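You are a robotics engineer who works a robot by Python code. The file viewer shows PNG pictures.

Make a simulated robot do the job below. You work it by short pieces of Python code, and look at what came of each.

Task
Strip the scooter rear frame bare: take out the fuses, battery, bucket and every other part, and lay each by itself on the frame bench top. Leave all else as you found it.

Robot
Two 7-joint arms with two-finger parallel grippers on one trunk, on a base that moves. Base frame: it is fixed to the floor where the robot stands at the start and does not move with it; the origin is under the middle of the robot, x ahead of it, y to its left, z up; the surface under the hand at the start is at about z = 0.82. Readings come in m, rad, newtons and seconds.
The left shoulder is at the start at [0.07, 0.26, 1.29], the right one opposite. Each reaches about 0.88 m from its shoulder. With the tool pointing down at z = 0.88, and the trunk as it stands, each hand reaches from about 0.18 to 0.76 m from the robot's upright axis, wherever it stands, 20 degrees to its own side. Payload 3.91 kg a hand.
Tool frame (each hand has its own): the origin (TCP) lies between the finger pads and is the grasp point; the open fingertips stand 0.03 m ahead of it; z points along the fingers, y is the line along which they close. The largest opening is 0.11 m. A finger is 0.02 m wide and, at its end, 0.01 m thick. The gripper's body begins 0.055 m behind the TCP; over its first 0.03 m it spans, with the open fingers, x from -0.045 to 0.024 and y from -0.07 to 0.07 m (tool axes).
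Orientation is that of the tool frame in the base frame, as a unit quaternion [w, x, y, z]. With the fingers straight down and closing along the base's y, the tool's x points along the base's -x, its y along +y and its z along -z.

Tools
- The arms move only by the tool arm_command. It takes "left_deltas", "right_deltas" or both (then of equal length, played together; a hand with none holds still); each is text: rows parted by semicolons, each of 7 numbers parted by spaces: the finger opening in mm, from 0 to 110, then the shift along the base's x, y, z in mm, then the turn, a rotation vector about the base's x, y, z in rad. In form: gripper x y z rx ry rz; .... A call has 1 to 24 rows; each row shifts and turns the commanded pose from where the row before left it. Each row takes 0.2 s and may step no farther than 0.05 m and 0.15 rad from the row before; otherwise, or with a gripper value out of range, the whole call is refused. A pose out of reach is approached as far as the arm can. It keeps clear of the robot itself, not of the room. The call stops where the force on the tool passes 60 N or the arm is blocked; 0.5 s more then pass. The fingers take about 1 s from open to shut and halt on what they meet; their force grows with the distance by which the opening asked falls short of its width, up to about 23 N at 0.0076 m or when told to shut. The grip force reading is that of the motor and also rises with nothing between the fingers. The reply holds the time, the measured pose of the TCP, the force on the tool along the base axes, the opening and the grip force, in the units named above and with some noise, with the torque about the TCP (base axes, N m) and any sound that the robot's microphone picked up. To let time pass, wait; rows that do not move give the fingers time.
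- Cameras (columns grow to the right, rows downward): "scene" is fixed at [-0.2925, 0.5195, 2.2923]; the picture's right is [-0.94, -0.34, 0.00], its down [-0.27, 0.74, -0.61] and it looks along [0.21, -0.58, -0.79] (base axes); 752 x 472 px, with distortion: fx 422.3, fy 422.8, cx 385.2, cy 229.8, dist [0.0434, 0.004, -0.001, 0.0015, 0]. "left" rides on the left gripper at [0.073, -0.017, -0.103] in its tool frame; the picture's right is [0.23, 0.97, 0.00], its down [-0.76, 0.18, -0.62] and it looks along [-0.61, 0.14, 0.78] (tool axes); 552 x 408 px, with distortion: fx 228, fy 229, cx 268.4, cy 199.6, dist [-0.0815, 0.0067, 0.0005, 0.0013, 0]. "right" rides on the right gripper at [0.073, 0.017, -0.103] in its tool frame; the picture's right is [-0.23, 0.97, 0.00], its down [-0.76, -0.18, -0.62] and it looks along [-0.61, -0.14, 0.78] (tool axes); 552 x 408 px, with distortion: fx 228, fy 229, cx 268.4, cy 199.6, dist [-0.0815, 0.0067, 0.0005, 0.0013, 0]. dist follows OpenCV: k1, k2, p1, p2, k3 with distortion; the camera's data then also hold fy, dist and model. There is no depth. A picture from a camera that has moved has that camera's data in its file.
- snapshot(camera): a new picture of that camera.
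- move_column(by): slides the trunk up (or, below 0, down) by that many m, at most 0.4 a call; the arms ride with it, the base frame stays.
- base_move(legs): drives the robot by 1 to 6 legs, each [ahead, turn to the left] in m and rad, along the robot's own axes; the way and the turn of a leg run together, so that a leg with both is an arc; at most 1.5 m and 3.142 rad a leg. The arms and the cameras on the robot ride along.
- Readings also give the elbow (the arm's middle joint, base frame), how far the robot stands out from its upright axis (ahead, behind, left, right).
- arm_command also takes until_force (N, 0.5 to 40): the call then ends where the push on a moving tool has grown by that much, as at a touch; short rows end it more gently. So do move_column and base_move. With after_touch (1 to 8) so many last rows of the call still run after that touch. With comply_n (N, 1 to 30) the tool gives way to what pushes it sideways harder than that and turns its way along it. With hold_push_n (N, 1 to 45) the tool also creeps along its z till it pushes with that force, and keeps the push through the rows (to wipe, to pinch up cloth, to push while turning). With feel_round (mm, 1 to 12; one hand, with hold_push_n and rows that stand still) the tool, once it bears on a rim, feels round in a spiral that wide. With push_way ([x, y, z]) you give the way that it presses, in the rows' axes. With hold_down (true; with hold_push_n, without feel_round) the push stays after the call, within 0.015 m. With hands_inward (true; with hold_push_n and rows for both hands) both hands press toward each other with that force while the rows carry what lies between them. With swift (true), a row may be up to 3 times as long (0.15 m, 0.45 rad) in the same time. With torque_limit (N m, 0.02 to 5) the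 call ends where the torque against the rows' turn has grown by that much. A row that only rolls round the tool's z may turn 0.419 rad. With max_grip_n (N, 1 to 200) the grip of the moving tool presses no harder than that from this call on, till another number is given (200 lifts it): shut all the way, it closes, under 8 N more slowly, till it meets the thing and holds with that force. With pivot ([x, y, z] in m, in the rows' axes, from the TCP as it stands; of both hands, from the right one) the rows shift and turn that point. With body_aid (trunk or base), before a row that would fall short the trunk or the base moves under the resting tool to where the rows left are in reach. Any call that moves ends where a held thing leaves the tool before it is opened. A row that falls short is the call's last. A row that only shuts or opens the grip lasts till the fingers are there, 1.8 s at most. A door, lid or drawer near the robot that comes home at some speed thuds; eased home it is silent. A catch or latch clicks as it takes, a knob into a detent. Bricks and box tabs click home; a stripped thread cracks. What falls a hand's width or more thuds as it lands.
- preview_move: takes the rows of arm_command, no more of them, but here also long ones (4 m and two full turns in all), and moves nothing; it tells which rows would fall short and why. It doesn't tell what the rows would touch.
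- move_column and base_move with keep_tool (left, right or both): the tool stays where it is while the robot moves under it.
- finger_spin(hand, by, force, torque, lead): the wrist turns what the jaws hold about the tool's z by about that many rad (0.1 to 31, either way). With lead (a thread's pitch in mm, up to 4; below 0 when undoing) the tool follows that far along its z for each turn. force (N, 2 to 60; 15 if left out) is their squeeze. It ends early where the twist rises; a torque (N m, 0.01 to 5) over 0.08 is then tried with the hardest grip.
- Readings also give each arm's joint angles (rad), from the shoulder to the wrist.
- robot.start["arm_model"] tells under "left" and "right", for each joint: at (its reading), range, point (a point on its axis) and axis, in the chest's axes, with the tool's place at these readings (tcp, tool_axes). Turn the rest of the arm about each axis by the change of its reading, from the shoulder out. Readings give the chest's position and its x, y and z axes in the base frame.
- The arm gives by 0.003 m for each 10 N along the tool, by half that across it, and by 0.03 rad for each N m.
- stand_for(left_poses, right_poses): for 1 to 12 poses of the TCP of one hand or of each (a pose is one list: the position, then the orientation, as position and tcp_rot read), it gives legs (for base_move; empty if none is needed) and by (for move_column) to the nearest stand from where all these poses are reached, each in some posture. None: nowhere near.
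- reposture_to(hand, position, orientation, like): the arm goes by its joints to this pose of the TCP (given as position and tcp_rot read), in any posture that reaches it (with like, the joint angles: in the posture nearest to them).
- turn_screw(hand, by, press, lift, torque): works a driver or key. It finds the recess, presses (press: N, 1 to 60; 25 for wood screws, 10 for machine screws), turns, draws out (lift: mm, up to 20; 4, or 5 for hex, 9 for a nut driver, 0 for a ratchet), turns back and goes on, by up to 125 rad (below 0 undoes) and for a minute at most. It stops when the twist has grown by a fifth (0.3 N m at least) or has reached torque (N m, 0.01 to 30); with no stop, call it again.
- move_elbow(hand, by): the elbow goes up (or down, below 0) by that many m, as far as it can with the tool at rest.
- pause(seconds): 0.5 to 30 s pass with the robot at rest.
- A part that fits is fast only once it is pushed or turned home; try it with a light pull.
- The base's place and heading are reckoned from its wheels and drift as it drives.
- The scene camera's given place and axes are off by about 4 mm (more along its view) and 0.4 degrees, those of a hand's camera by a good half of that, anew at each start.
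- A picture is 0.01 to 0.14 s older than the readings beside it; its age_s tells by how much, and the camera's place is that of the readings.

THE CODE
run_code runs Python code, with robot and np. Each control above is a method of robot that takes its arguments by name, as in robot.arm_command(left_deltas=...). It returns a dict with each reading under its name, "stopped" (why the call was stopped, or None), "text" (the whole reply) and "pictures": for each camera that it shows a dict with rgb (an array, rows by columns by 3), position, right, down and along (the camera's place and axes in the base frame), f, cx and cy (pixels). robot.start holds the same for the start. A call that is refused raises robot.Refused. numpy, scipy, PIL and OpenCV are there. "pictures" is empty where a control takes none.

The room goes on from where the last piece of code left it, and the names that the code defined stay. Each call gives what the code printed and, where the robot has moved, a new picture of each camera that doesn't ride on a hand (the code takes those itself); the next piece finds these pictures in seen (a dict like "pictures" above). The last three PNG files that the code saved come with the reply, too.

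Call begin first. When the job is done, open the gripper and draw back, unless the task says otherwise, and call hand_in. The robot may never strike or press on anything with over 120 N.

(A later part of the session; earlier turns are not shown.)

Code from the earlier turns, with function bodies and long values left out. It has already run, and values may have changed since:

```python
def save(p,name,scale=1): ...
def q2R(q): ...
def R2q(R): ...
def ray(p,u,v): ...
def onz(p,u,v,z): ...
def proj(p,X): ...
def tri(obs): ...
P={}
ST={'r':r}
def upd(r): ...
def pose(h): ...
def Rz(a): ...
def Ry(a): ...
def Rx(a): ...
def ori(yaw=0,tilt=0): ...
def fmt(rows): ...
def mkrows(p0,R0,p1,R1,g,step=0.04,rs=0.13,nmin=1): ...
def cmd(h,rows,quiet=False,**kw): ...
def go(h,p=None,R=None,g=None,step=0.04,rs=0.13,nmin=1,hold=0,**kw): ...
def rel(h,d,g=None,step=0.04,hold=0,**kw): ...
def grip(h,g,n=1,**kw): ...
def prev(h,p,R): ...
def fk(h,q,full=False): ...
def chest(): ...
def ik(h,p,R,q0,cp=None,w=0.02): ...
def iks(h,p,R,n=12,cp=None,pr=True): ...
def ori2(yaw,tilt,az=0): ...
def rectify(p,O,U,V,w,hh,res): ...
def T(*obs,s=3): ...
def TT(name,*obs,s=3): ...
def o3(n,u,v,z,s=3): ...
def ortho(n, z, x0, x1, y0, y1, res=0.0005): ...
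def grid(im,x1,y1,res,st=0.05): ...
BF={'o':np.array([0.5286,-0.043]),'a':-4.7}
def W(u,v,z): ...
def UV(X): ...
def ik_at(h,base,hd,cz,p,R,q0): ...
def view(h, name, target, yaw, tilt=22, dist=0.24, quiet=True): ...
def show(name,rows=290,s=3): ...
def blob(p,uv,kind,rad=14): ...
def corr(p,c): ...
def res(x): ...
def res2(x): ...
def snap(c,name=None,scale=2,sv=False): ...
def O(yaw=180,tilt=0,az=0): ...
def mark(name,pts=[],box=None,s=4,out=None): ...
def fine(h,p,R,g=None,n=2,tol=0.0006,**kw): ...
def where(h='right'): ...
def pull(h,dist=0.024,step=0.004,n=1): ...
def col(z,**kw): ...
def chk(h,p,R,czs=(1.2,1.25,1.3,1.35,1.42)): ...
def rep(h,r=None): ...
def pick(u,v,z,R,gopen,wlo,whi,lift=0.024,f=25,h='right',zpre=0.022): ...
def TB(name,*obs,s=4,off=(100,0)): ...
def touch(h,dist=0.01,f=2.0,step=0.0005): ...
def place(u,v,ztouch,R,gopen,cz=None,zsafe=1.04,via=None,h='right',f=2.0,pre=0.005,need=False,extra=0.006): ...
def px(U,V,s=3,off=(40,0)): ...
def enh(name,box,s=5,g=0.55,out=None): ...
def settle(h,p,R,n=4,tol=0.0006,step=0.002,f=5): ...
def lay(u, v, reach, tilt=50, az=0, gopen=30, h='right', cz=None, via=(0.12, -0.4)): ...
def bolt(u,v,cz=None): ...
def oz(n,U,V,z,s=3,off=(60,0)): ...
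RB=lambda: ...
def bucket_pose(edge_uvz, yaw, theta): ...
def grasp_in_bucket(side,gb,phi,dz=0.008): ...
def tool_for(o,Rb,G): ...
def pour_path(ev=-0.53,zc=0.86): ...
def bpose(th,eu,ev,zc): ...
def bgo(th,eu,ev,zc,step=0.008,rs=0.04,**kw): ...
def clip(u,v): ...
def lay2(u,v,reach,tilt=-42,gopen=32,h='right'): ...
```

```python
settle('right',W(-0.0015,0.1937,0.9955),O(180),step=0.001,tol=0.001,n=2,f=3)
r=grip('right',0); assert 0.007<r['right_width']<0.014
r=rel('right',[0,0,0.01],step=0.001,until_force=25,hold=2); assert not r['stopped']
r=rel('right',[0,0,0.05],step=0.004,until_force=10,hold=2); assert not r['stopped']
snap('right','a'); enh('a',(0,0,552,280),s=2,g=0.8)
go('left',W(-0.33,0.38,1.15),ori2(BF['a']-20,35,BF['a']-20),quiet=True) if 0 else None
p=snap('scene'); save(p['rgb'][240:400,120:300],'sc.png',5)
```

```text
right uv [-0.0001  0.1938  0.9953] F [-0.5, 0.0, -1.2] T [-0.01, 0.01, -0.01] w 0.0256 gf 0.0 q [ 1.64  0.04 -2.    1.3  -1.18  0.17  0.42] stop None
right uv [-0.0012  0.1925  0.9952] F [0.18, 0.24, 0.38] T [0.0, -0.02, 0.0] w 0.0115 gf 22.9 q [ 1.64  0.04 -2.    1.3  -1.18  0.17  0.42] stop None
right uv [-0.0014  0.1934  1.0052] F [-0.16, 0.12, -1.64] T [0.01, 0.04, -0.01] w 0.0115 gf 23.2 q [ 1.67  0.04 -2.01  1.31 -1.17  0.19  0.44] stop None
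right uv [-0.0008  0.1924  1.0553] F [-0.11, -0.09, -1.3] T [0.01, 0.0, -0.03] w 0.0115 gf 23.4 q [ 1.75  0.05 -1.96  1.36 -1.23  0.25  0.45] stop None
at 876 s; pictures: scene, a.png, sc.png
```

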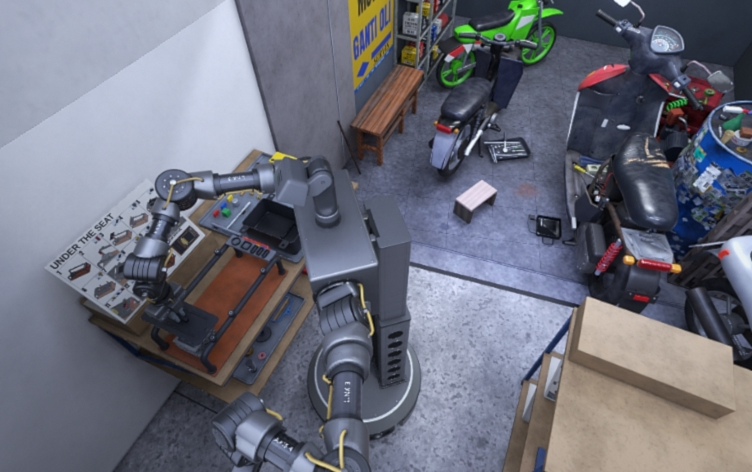

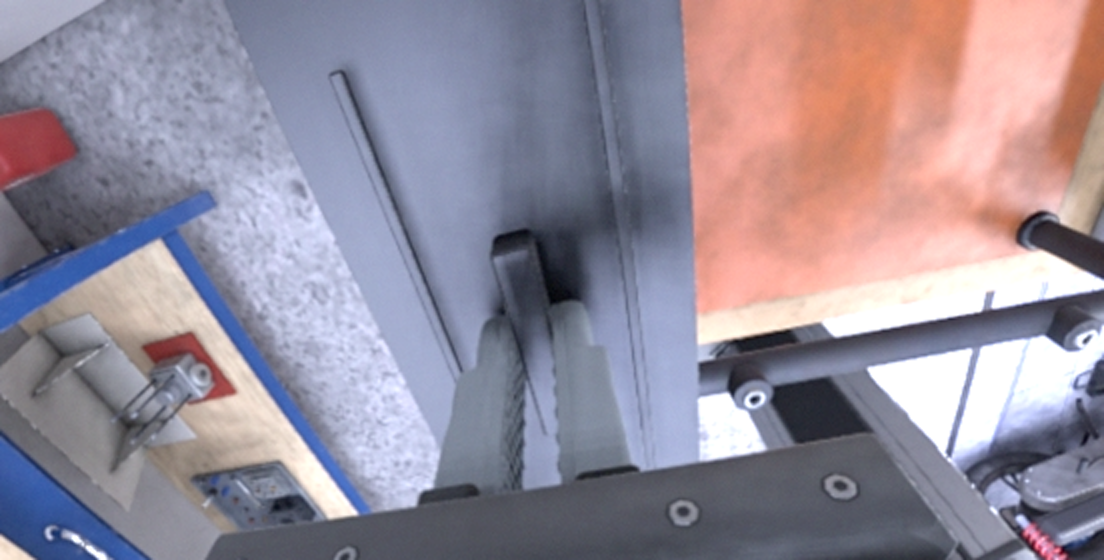

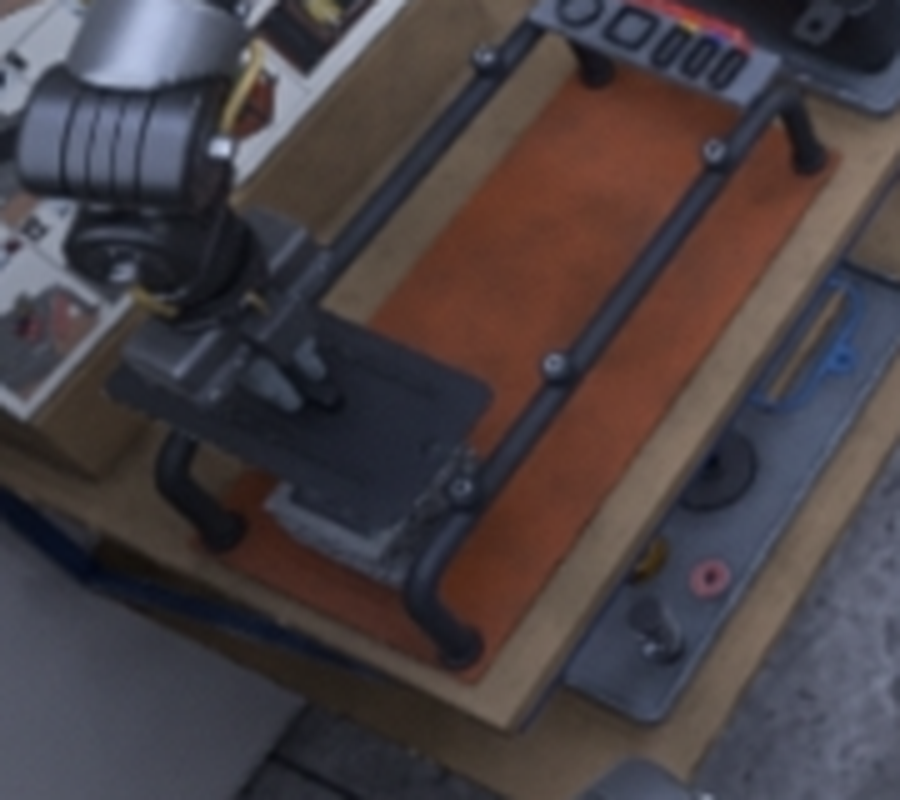

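```python
go('right',W(0.06,-0.1,1.06),O(180),step=0.025,quiet=True)
col(1.36)
go('right',W(0.12,-0.35,1.05),O(180),step=0.025,quiet=True)
go('right',W(0.169,-0.566,1.0),O(180),step=0.025,quiet=True)
col(1.33)
fine('right',W(0.169,-0.566,0.90),O(180),step=0.012); where()
snap('right','a'); mark('a',[W(0.034,-0.49,0.825),W(0.031,-0.601,0.825)],box=(0,0,552,280),s=2)
p=snap('scene'); save(p['rgb'][140:260,190:330],'sc.png',6)
```

```text
right uv [ 0.1702 -0.5651  0.9002] F [0.3, 1.7, -1.3] T [0.0, -0.04, -0.02] w 0.0115 gf 23.1 q [ 1.4   1.68 -2.12  1.38 -0.86  0.14 -1.11] stop None
at 889 s; pictures: scene, a.png, sc.png
```

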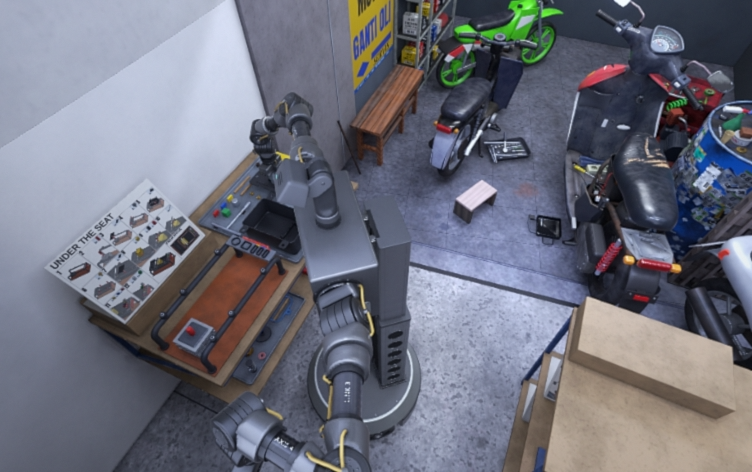

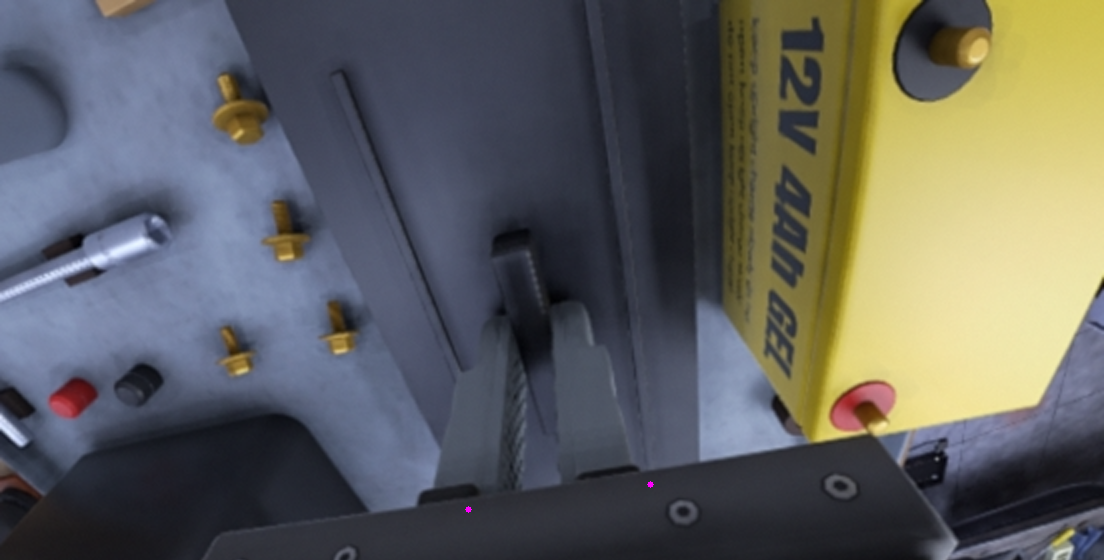

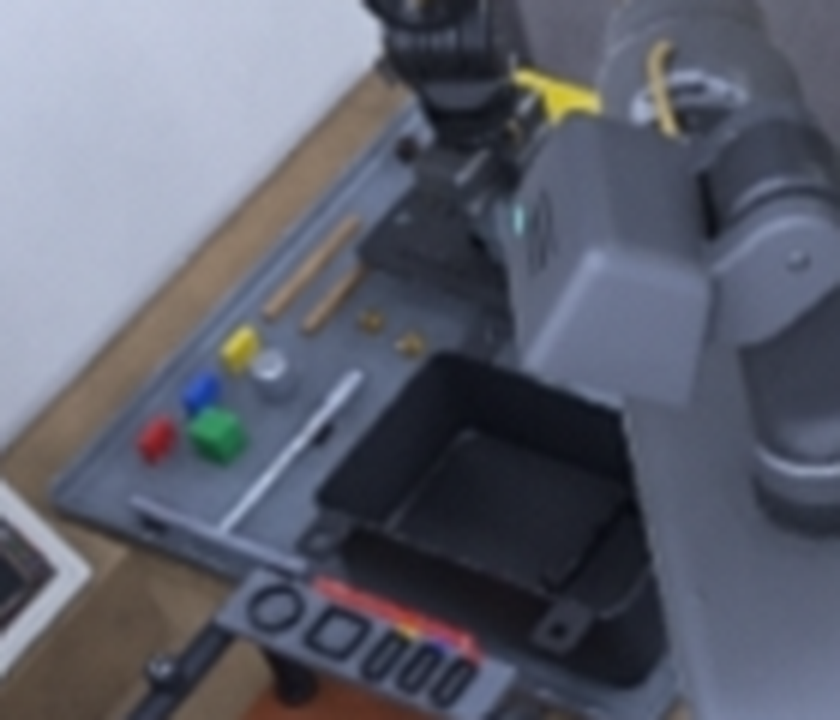

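```python
print('stick foot',oz('a',106,17,0.8225,s=2,off=(0,0)),'batt top edge',oz('a',860,200,0.904,s=2,off=(0,0)))
r=go('right',W(0.1695,-0.566,0.872),O(180),step=0.0015,until_force=2.5,hold=1)
if not r['stopped']: r=rel('right',[0,0,-0.014],step=0.0004,until_force=2.5)
r=upd(robot.pause(seconds=0.5)); where()
```

```text
stick foot [ 0.2958 -0.4487  0.8225] batt top edge [ 0.2067 -0.6435  0.904 ]
right uv [ 0.1708 -0.5657  0.871 ] F [0.6, -0.5, -1.4] T [-0.03, -0.01, -0.01] w 0.0115 gf 23.0 q [ 1.33  1.61 -2.21  1.34 -0.71  0.19 -1.05] stop None
right uv [ 0.1695 -0.5665  0.8615] F [0.6, 0.0, -0.2] T [0.01, -0.08, -0.02] w 0.0115 gf 23.2 q [ 1.3   1.59 -2.24  1.32 -0.65  0.2  -1.03] stop stopped in row 6 (right hand): the force on the tool changed by as much as was asked; the commanded pose now lies on the row's line, as far along as the tool got
right uv [ 0.1694 -0.5666  0.8615] F [-0.2, -0.01, -1.1] T [0.0, -0.08, 0.01] w 0.0115 gf 22.8 q [ 1.3   1.59 -2.24  1.32 -0.65  0.2  -1.03] stop None
at 901 s; pictures: scene
```

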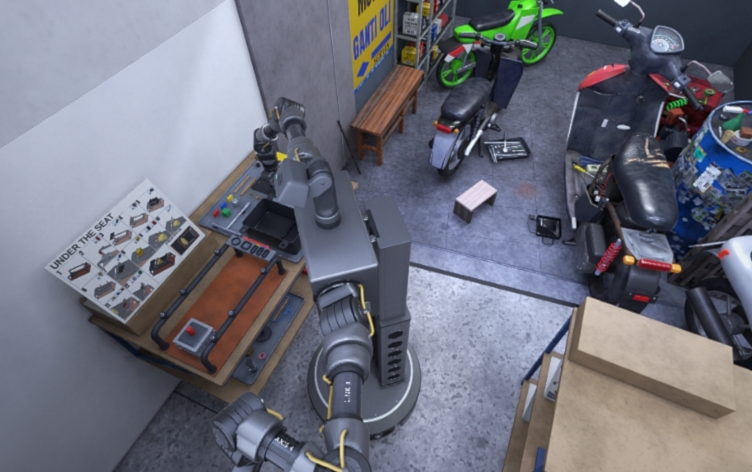

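```python
grip('right',22,n=2)
rel('right',[0,0,0.08],step=0.01,quiet=True)
go('right',W(0.15,-0.55,1.08),O(180,18),g=90,hold=2,quiet=True)
snap('right','a'); mark('a',box=(0,0,552,280),s=3)
go('right',W(0.1,-0.35,1.07),O(180),g=40,quiet=True)
go('right',W(0.06,-0.1,1.06),O(180),quiet=True)
fine('right',W(-0.02,0.19,1.02),O(180)); snap('right','s1'); enh('s1',(100,0,460,250),s=3,g=0.9)
fine('right',W(0.0,0.16,1.02),O(270)); snap('right','s2'); enh('s2',(100,0,460,250),s=3,g=0.9)
```

```text
right uv [ 0.169  -0.5651  0.8622] F [0.14, 0.02, -0.18] T [-0.02, -0.01, 0.01] w 0.0223 gf 0.1 q [ 1.3   1.59 -2.24  1.33 -0.65  0.2  -1.03] stop None
at 913 s; pictures: scene, a.png, s1.png, s2.png
```

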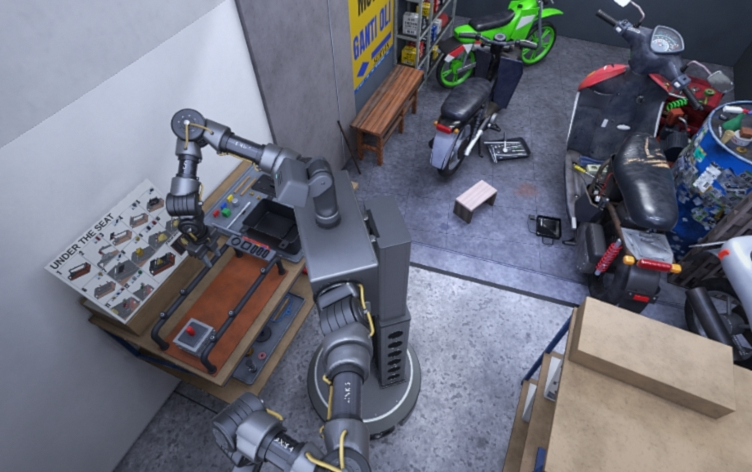

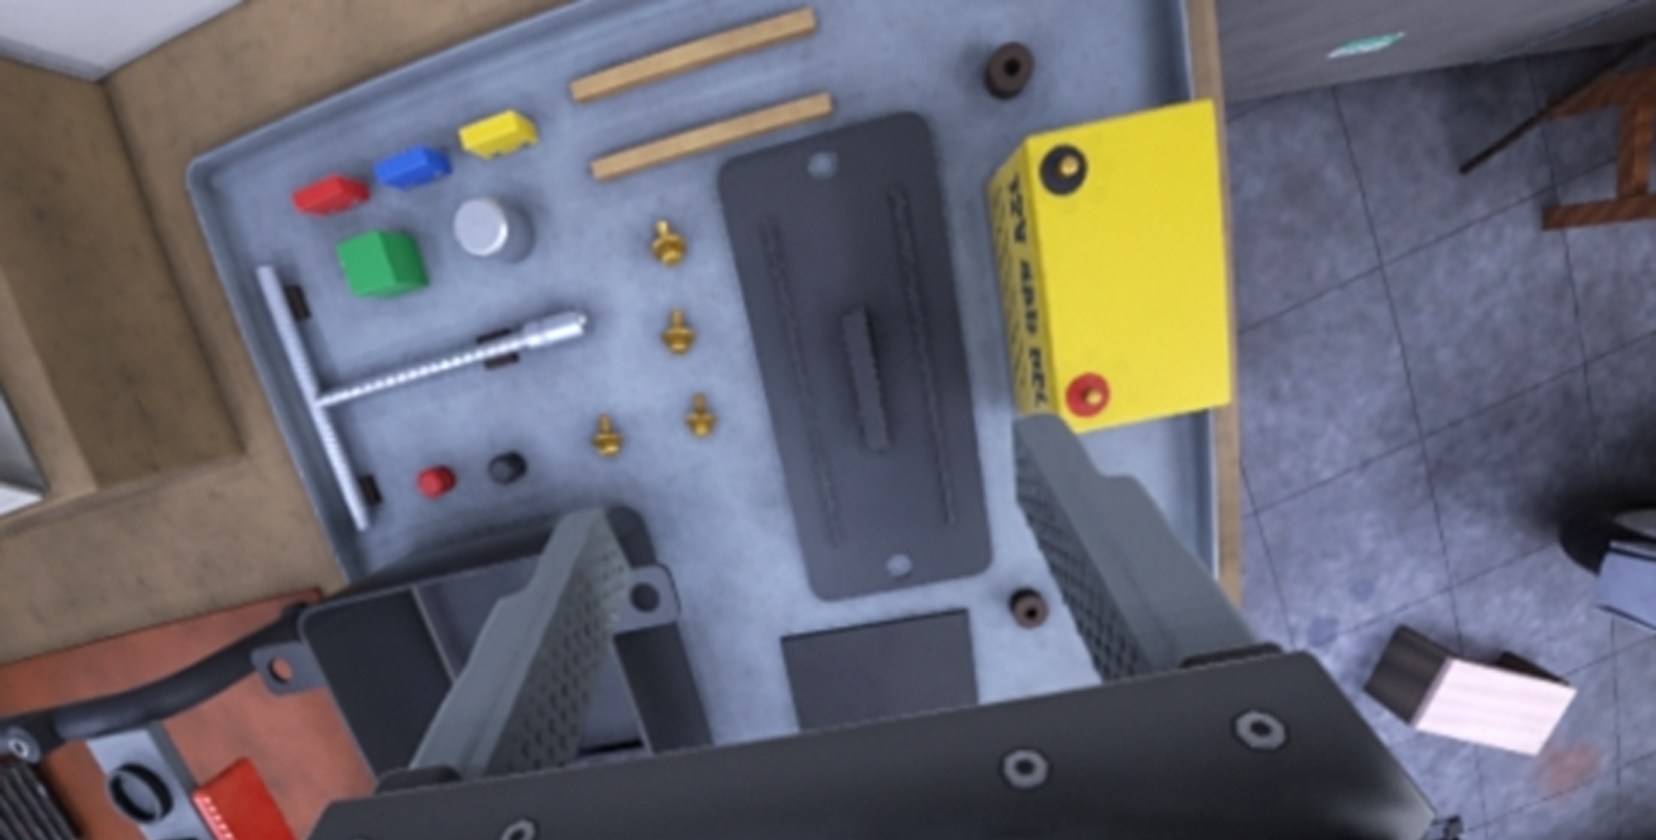

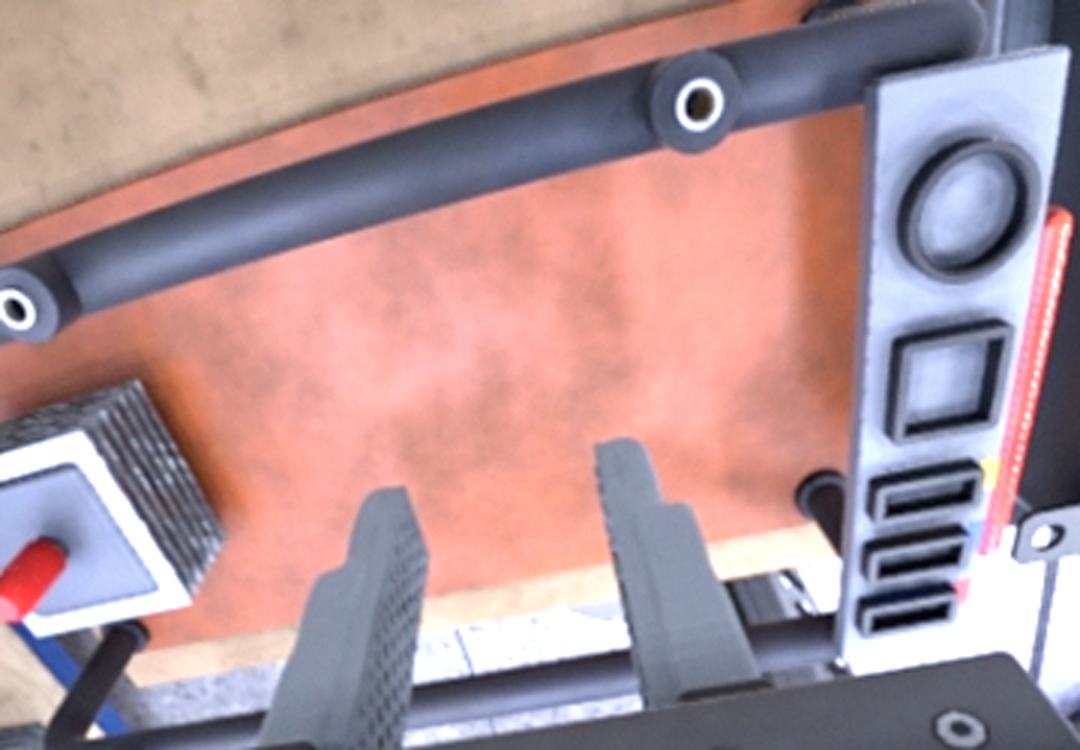

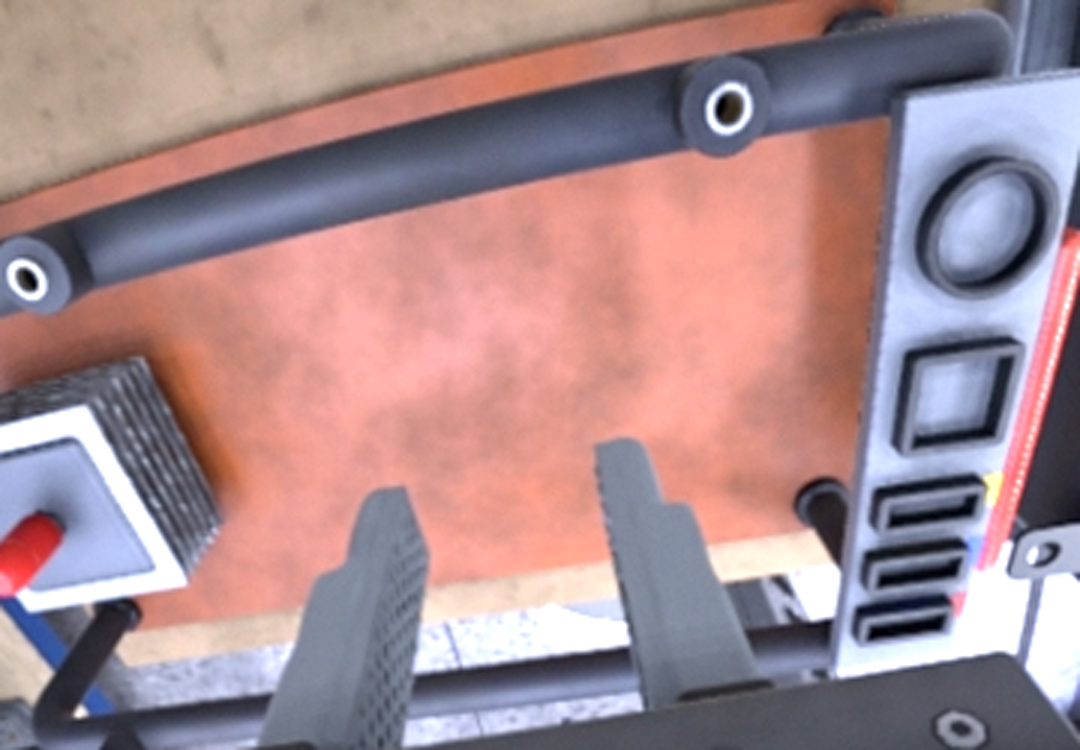

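```python
print(ST['r']['text']); where()
```

```text
time_s: 913.0
left_position: [0.0343, 0.4256, 1.1578]
left_tcp_rot: [0.0, -0.037, 0.999, -0.002]
left_wrist_force: [0.2, 0.1, -0.2]
left_ft_torque: [0.05, 0.0, -0.01]
left_width: 0.1101
left_grasp_force: 0.0
left_joint angles: [2.709, 1.258, -2.557, 2.354, -1.459, 0.295, 1.957]
left_elbow: [-0.2056, 0.4413, 1.4396]
right_position: [0.5662, -0.0708, 1.0529]
right_tcp_rot: [-0.009, 1.0, -0.011, -0.006]
right_wrist_force: [0.5, 0.1, -0.3]
right_ft_torque: [0.0, 0.02, 0.03]
right_width: 0.0401
right_grasp_force: 0.1
right_joint angles: [-1.157, 2.562, 0.867, 2.094, -0.984, 0.08, 0.511]
right_elbow: [0.6225, -0.2711, 1.4412]
right hand out of reach, approached as far as the arm can: row 1 (row 1: joint 1, 2 at its end (1 is at the shoulder); short by 0.016 m and 0.105 rad)
right joints allow a turn about the tool's z of: [2.443, -3.491]
trunk travel left (down, up): [-0.836, 0.104]
robot x, y, heading: [0.0476, -0.1435, 0.645]
stands out: [0.528, 0.284, 0.694, 0.527]
chest position: [0.0475, -0.1397, 1.3283]
chest axes: [[0.7998, 0.6003, -0.0001], [-0.6003, 0.7998, -0.0001], [0.0001, 0.0001, 1.0]]
stops so far: 2, the hardest at 119 N
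right uv [ 0.043  -0.0316  1.0529] F [0.5, 0.1, -0.3] T [0.0, 0.02, 0.03] w 0.0401 gf 0.1 q [-1.16  2.56  0.87  2.09 -0.98  0.08  0.51] stop None
at 913 s; pictures: none, as the robot has not moved
```

```python
r=go('right',W(0.06,-0.3,1.10),O(180))
r=go('right',W(0.08,-0.42,1.16),O(180))
q,e,m,el=ik('right',W(0.06,-0.3,1.16),O(180),np.array([1.9,0.9,-2.1,2.1,-1.2,0.1,0.3])); print(q,e,m)
try:
    r=upd(robot.reposture_to(hand='right',position=[float(x) for x in W(0.06,-0.3,1.16)],orientation=R2q(O(180)),like=[float(x) for x in q])); rep('right',r)
except robot.Refused as ex: print('refused',ex)
```

```text
right uv [ 0.0598 -0.2995  1.1006] F [0.4, 0.3, 0.6] T [0.01, 0.0, 0.0] w 0.0401 gf 0.1 q [-0.27  1.8   0.22  2.44 -1.36  0.1   0.07] stop None
right uv [ 0.0806 -0.419   1.1597] F [0.7, -0.5, -0.5] T [-0.01, 0.03, 0.0] w 0.0401 gf 0.0 q [ 0.48  2.13 -0.66  2.25 -1.17  0.31 -0.43] stop None
[ 2.7377  1.244  -2.5656  2.4699 -1.4661  0.3053  0.2018] 0.25825505968724816 2.220446049250313e-16
right uv [ 0.0606 -0.3006  1.1586] F [-0.4, 0.0, 0.0] T [0.01, 0.03, 0.05] w 0.0401 gf 0.0 q [-0.04  2.16 -0.1   2.43 -1.03  0.27  0.05] stop None
at 920 s; pictures: scene
```

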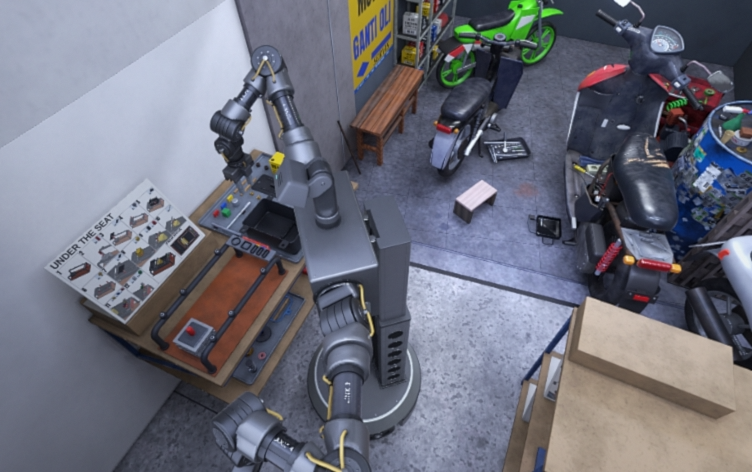

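```python
col(1.41)
pt=W(0.07,-0.1,1.17)
q,e,m,el=ik('right',pt,O(180),np.array([1.9,0.7,-2.1,2.0,-1.2,0.1,0.3])); print(q,e,m)
assert e<0.01
try:
    r=upd(robot.reposture_to(hand='right',position=[float(x) for x in pt],orientation=R2q(O(180)),like=[float(x) for x in q])); rep('right',r)
except robot.Refused as ex: print('refused',ex)
```

```text
[ 2.0351  0.8216 -2.1641  2.1861 -1.1972  0.1174  0.4311] 0.0001550699515230834 0.2689199030802991
right uv [ 0.0704 -0.1002  1.1695] F [-0.4, -0.4, 0.5] T [-0.02, -0.02, 0.02] w 0.0401 gf 0.0 q [ 2.04  0.82 -2.17  2.18 -1.18  0.12  0.43] stop None
at 926 s; pictures: scene
```

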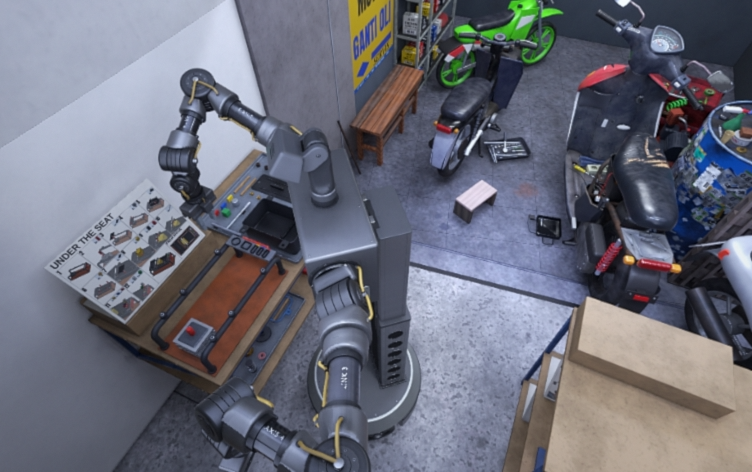

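```python
col(1.33)
go('right',W(0.0,0.17,1.04),O(180))
fine('right',W(-0.02,0.185,1.01),O(180)); snap('right','s1'); mark('s1',box=(160,0,400,200),s=4); where()
fine('right',W(0.0,0.16,1.01),O(270)); snap('right','s2'); mark('s2',box=(160,0,400,200),s=4); where()
```

```text
right uv [0.0008 0.1689 1.0406] F [0.7, 0.5, 0.5] T [0.0, -0.02, 0.02] w 0.0401 gf 0.1 q [ 1.8   0.09 -2.08  1.48 -1.1   0.27  0.54] stop None
right uv [-0.0182  0.1848  1.0111] F [0.8, 0.5, -0.1] T [-0.01, 0.0, -0.01] w 0.0401 gf 0.0 q [ 1.74  0.02 -2.09  1.42 -1.09  0.24  0.55] stop None
right uv [0.0016 0.1594 1.0097] F [0.4, -0.4, -0.1] T [-0.01, 0.02, 0.04] w 0.0401 gf 0.1 q [ 1.79  0.08 -2.21  1.52 -0.96  0.25 -0.98] stop None
at 936 s; pictures: scene, s1.png, s2.png
```

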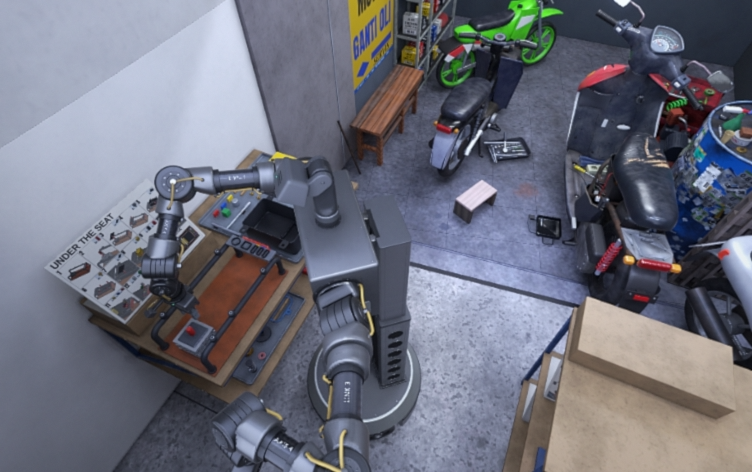

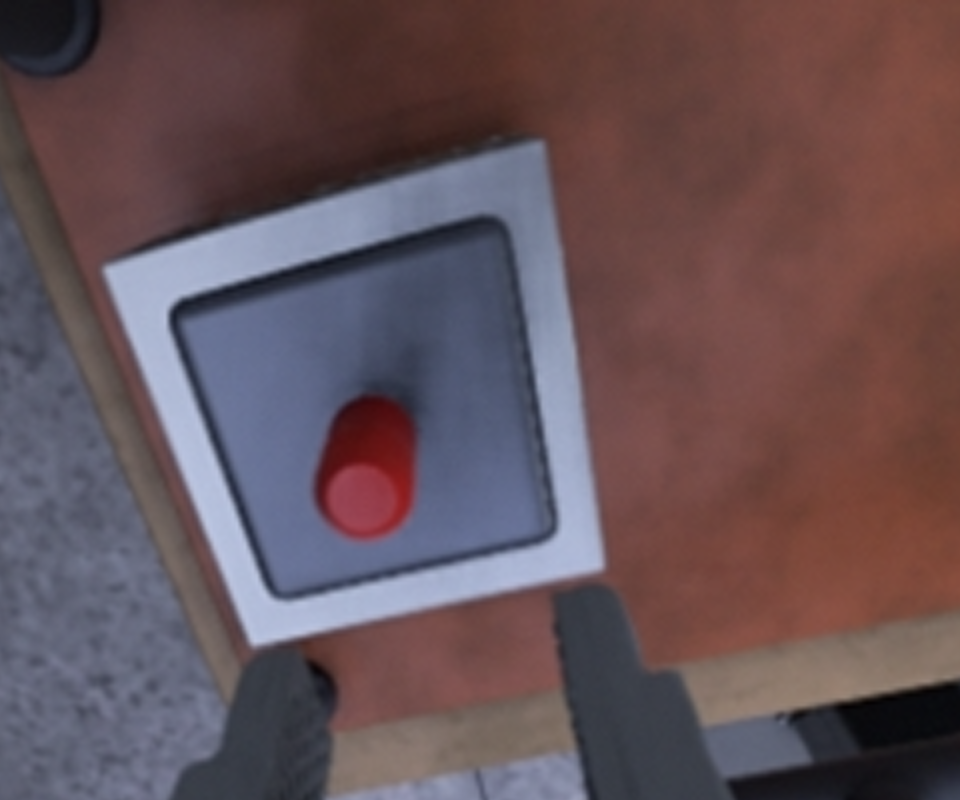

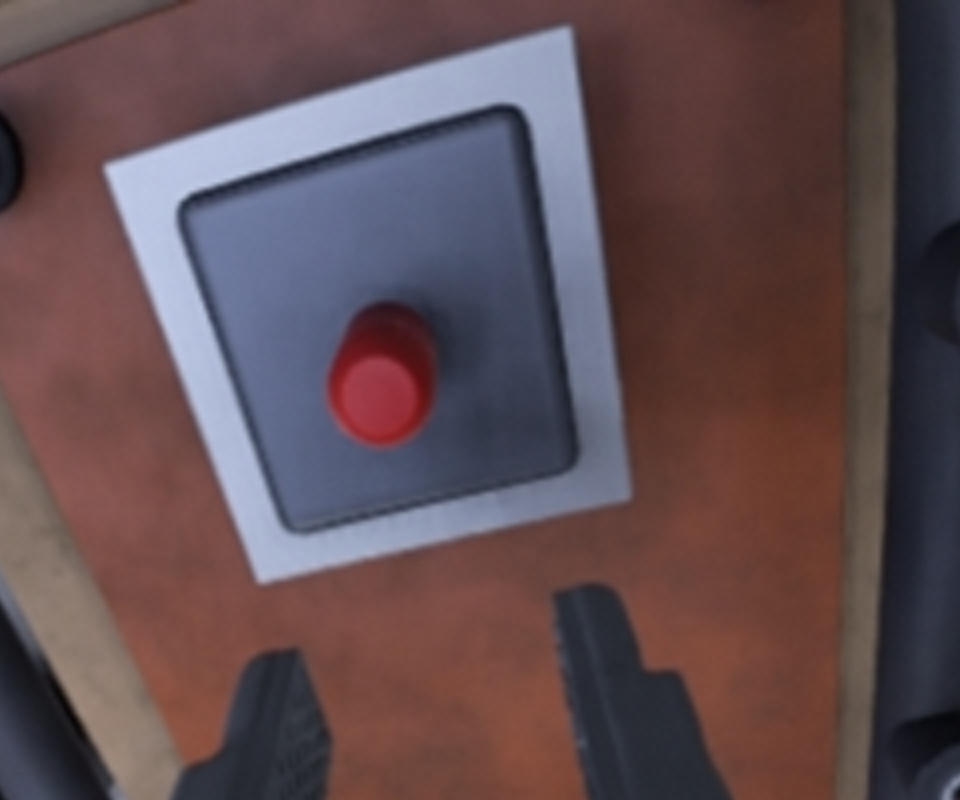

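```python
TB('plugtop',('s1',361,496),('s2',379,393),off=(160,0))
TB('fin FR',('s1',543,139),('s2',631,497),off=(160,0))
TB('fin NR',('s1',604,568),('s2',259,584),off=(160,0))
TB('head NR',('s1',548,534),('s2',293,527),off=(160,0))
TB('head FL',('s1',181,315),('s2',516,117),off=(160,0))
for z in (0.91,0.915,0.92,0.925): print(z,oz('s1',375,395,z,s=4,off=(160,0)),oz('s2',388,301,z,s=4,off=(160,0)))
```

```text
plugtop [-0.0011  0.1967  0.9408] [[-0.2, -0.2], [-0.2, 0.2]]
fin FR [0.0466 0.1488 0.8945] [[-0.3, -0.4], [-0.3, 0.3]]
fin NR [-0.0483  0.1488  0.8962] [[0.1, 0.1], [0.1, -0.1]]
head NR [-0.0349  0.1615  0.8981] [[-0.2, -0.3], [-0.3, 0.3]]
head FL [0.0331 0.2313 0.8963] [[-0.6, -0.6], [-0.6, 0.7]]
0.91 [0.009  0.1927 0.91  ] [0.0019 0.2067 0.91  ]
0.915 [0.0102 0.1921 0.915 ] [0.0024 0.2074 0.915 ]
0.92 [0.0113 0.1915 0.92  ] [0.0028 0.2081 0.92  ]
0.925 [0.0125 0.1909 0.925 ] [0.0032 0.2089 0.925 ]
at 936 s; pictures: none, as the robot has not moved
```

```python
go('right',W(-0.001,0.1965,1.0),O(180),g=36,quiet=True)
fine('right',W(-0.001,0.1965,0.982),O(180))
r=go('right',W(-0.001,0.1965,0.951),O(180),step=0.002,until_force=4); assert not r['stopped']
r=grip('right',0); assert 0.014<r['right_width']<0.021
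r=rel('right',[0,0,0.016],step=0.001,until_force=35,hold=2); assert not r['stopped']
r=rel('right',[0,0,0.03],step=0.002,until_force=15,hold=2)
snap('right','a'); mark('a',box=(160,0,400,230),s=4)
```

```text
right uv [-0.0008  0.1969  0.951 ] F [0.5, -0.1, -0.8] T [0.02, 0.02, 0.01] w 0.0362 gf 0.1 q [ 1.54  0.01 -1.98  1.19 -1.18  0.12  0.34] stop None
right uv [0.0001 0.1957 0.9508] F [-0.03, -1.01, 0.49] T [-0.05, 0.0, -0.01] w 0.0193 gf 23.0 q [ 1.54  0.01 -1.98  1.18 -1.18  0.12  0.34] stop None
right uv [-0.0009  0.1967  0.9665] F [0.45, -1.97, -0.94] T [-0.04, -0.04, 0.01] w 0.0193 gf 22.5 q [ 1.58  0.02 -2.    1.23 -1.16  0.16  0.37] stop None
right uv [-0.0022  0.1974  0.9971] F [-0.19, -0.2, 0.17] T [-0.01, 0.0, 0.03] w 0.0193 gf 22.5 q [ 1.63  0.03 -1.97  1.26 -1.2   0.18  0.39] stop None
at 953 s; pictures: scene, a.png
```

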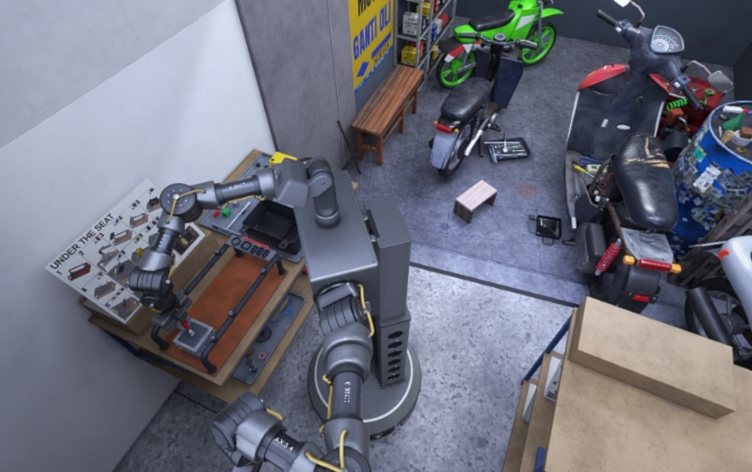

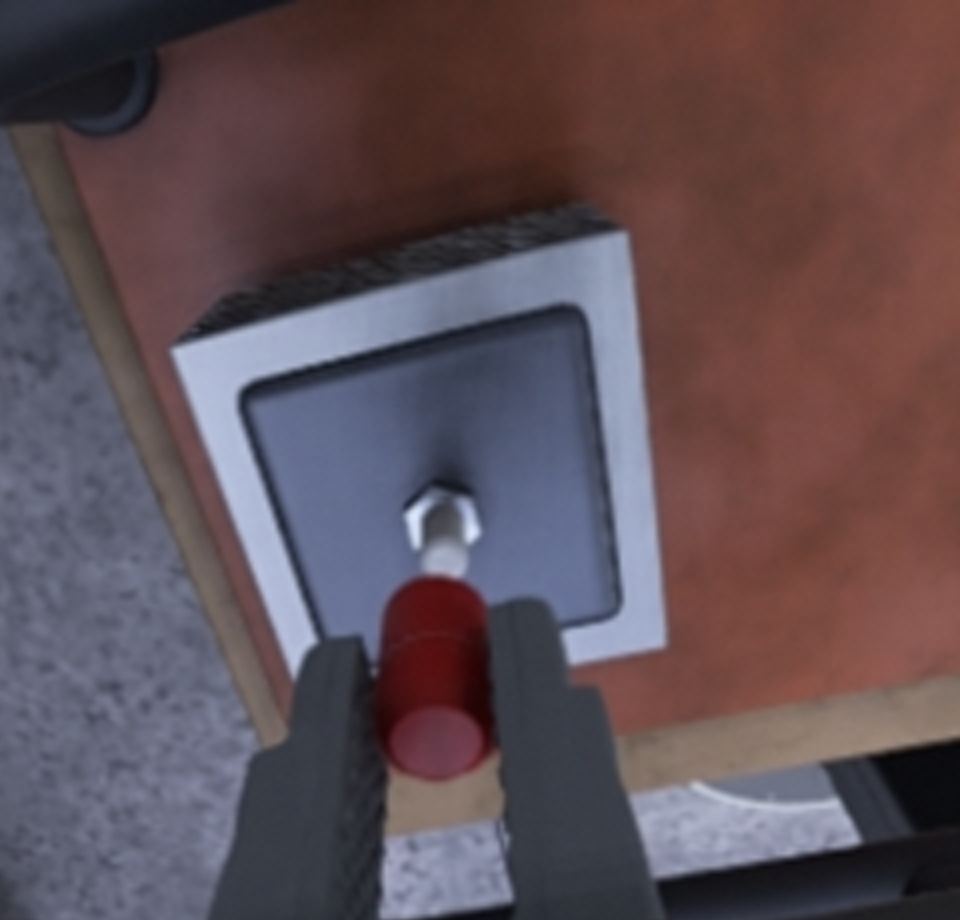

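```python
p=P['a']; t,R=p['tcp']; o,d=ray(p,*px(435,576,4,(160,0))); o=R.T@(o-t); d=R.T@d
e=o+d*(0.0095-o[0])/d[0]; print('cap bottom in tool',e)
go('right',W(0.0,0.196,1.06),O(180),step=0.02,quiet=True)
go('right',W(0.08,-0.1,1.06),O(180),quiet=True)
col(1.39)
go('right',W(0.1,-0.35,1.05),O(180),quiet=True)
zt=0.8225+max(e[2],0.046)
place(-0.018,-0.645,zt,O(180),32,zsafe=1.0,pre=0.007,extra=0.009,need=True)
go('right',W(0.0,-0.6,1.0),O(180),hold=2,quiet=True)
snap('right','a'); mark('a',box=(0,0,552,280),s=3); where()
```

```text
cap bottom in tool [0.0095 0.0008 0.0488]
right uv [-0.018  -0.6457  0.8683] F [0.4, -0.1, 0.4] T [0.0, 0.03, -0.02] w 0.0193 gf 23.6 q [ 2.01  2.3  -2.48  1.44 -0.98 -0.21 -1.65] stop stopped in row 21 (right hand): the force on the tool changed by as much as was asked; the commanded pose now lies on the row's line, as far along as the tool got
right uv [ 0.001  -0.5973  0.9988] F [0.11, 0.62, 0.58] T [0.03, 0.01, -0.01] w 0.032 gf 0.1 q [ 1.68  2.25 -2.06  1.87 -1.2  -0.18 -1.26] stop None
at 973 s; pictures: scene, a.png
```

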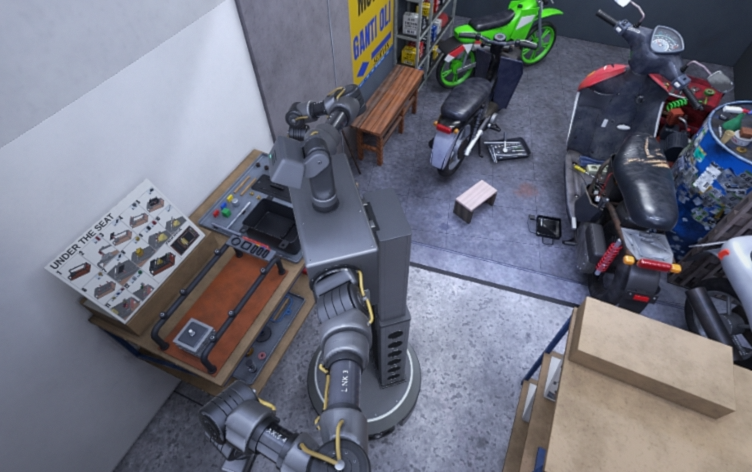

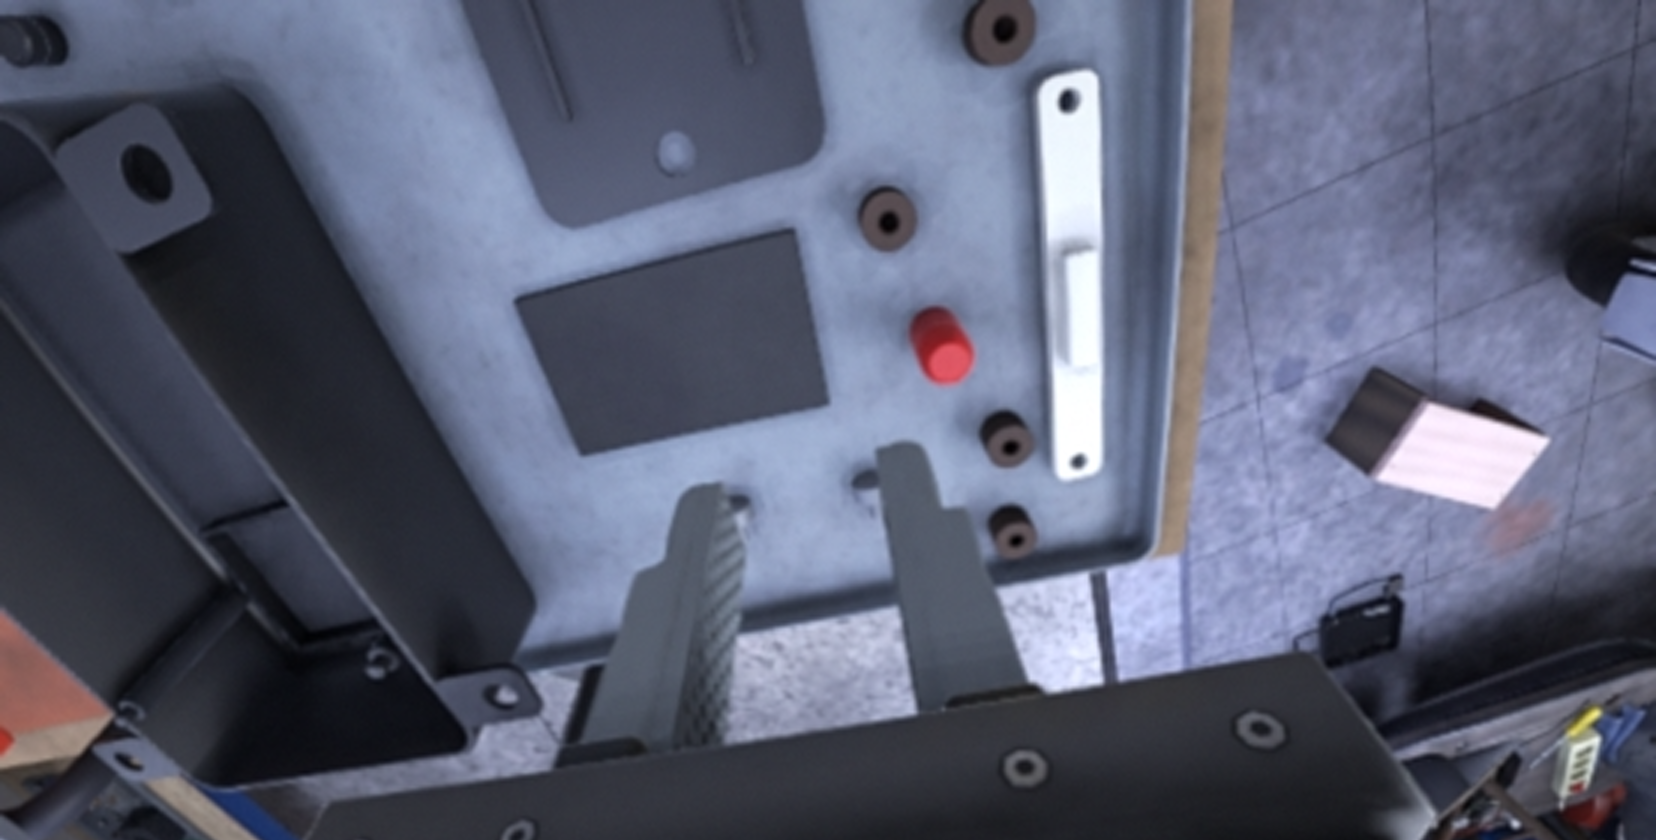

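```python
go('right',W(0.08,-0.52,1.12),O(180),g=110,quiet=True)
r=upd(robot.base_move(legs=[[0,float(np.radians(0)-ST['r']['robot x, y, heading'][2])]])); print(r['robot x, y, heading'],r['stopped'])
go('right',W(0.06,-0.47,1.25),O(180,20),hold=2)
snap('right','a'); mark('a',box=(60,0,500,270),s=4)
go('left',W(-0.02,0.05,1.2),O(-5,-15),hold=2)
snap('left','b'); mark('b',box=(0,0,552,260),s=3)
```

```text
[0.0474, -0.1418, -0.005] None
right uv [ 0.0603 -0.4719  1.2497] F [0.2, 0.42, 0.15] T [-0.03, 0.01, 0.01] w 0.1094 gf 0.0 q [-0.66  2.38  0.58  2.12 -0.9   0.06 -0.34] stop None
left uv [-0.0187  0.0515  1.1992] F [0.35, -0.33, 0.11] T [-0.01, 0.0, -0.02] w 0.1101 gf 0.1 q [ 2.06  0.32 -2.12  1.85 -1.12  0.6   2.9 ] stop None
at 983 s; pictures: scene, a.png, b.png
```

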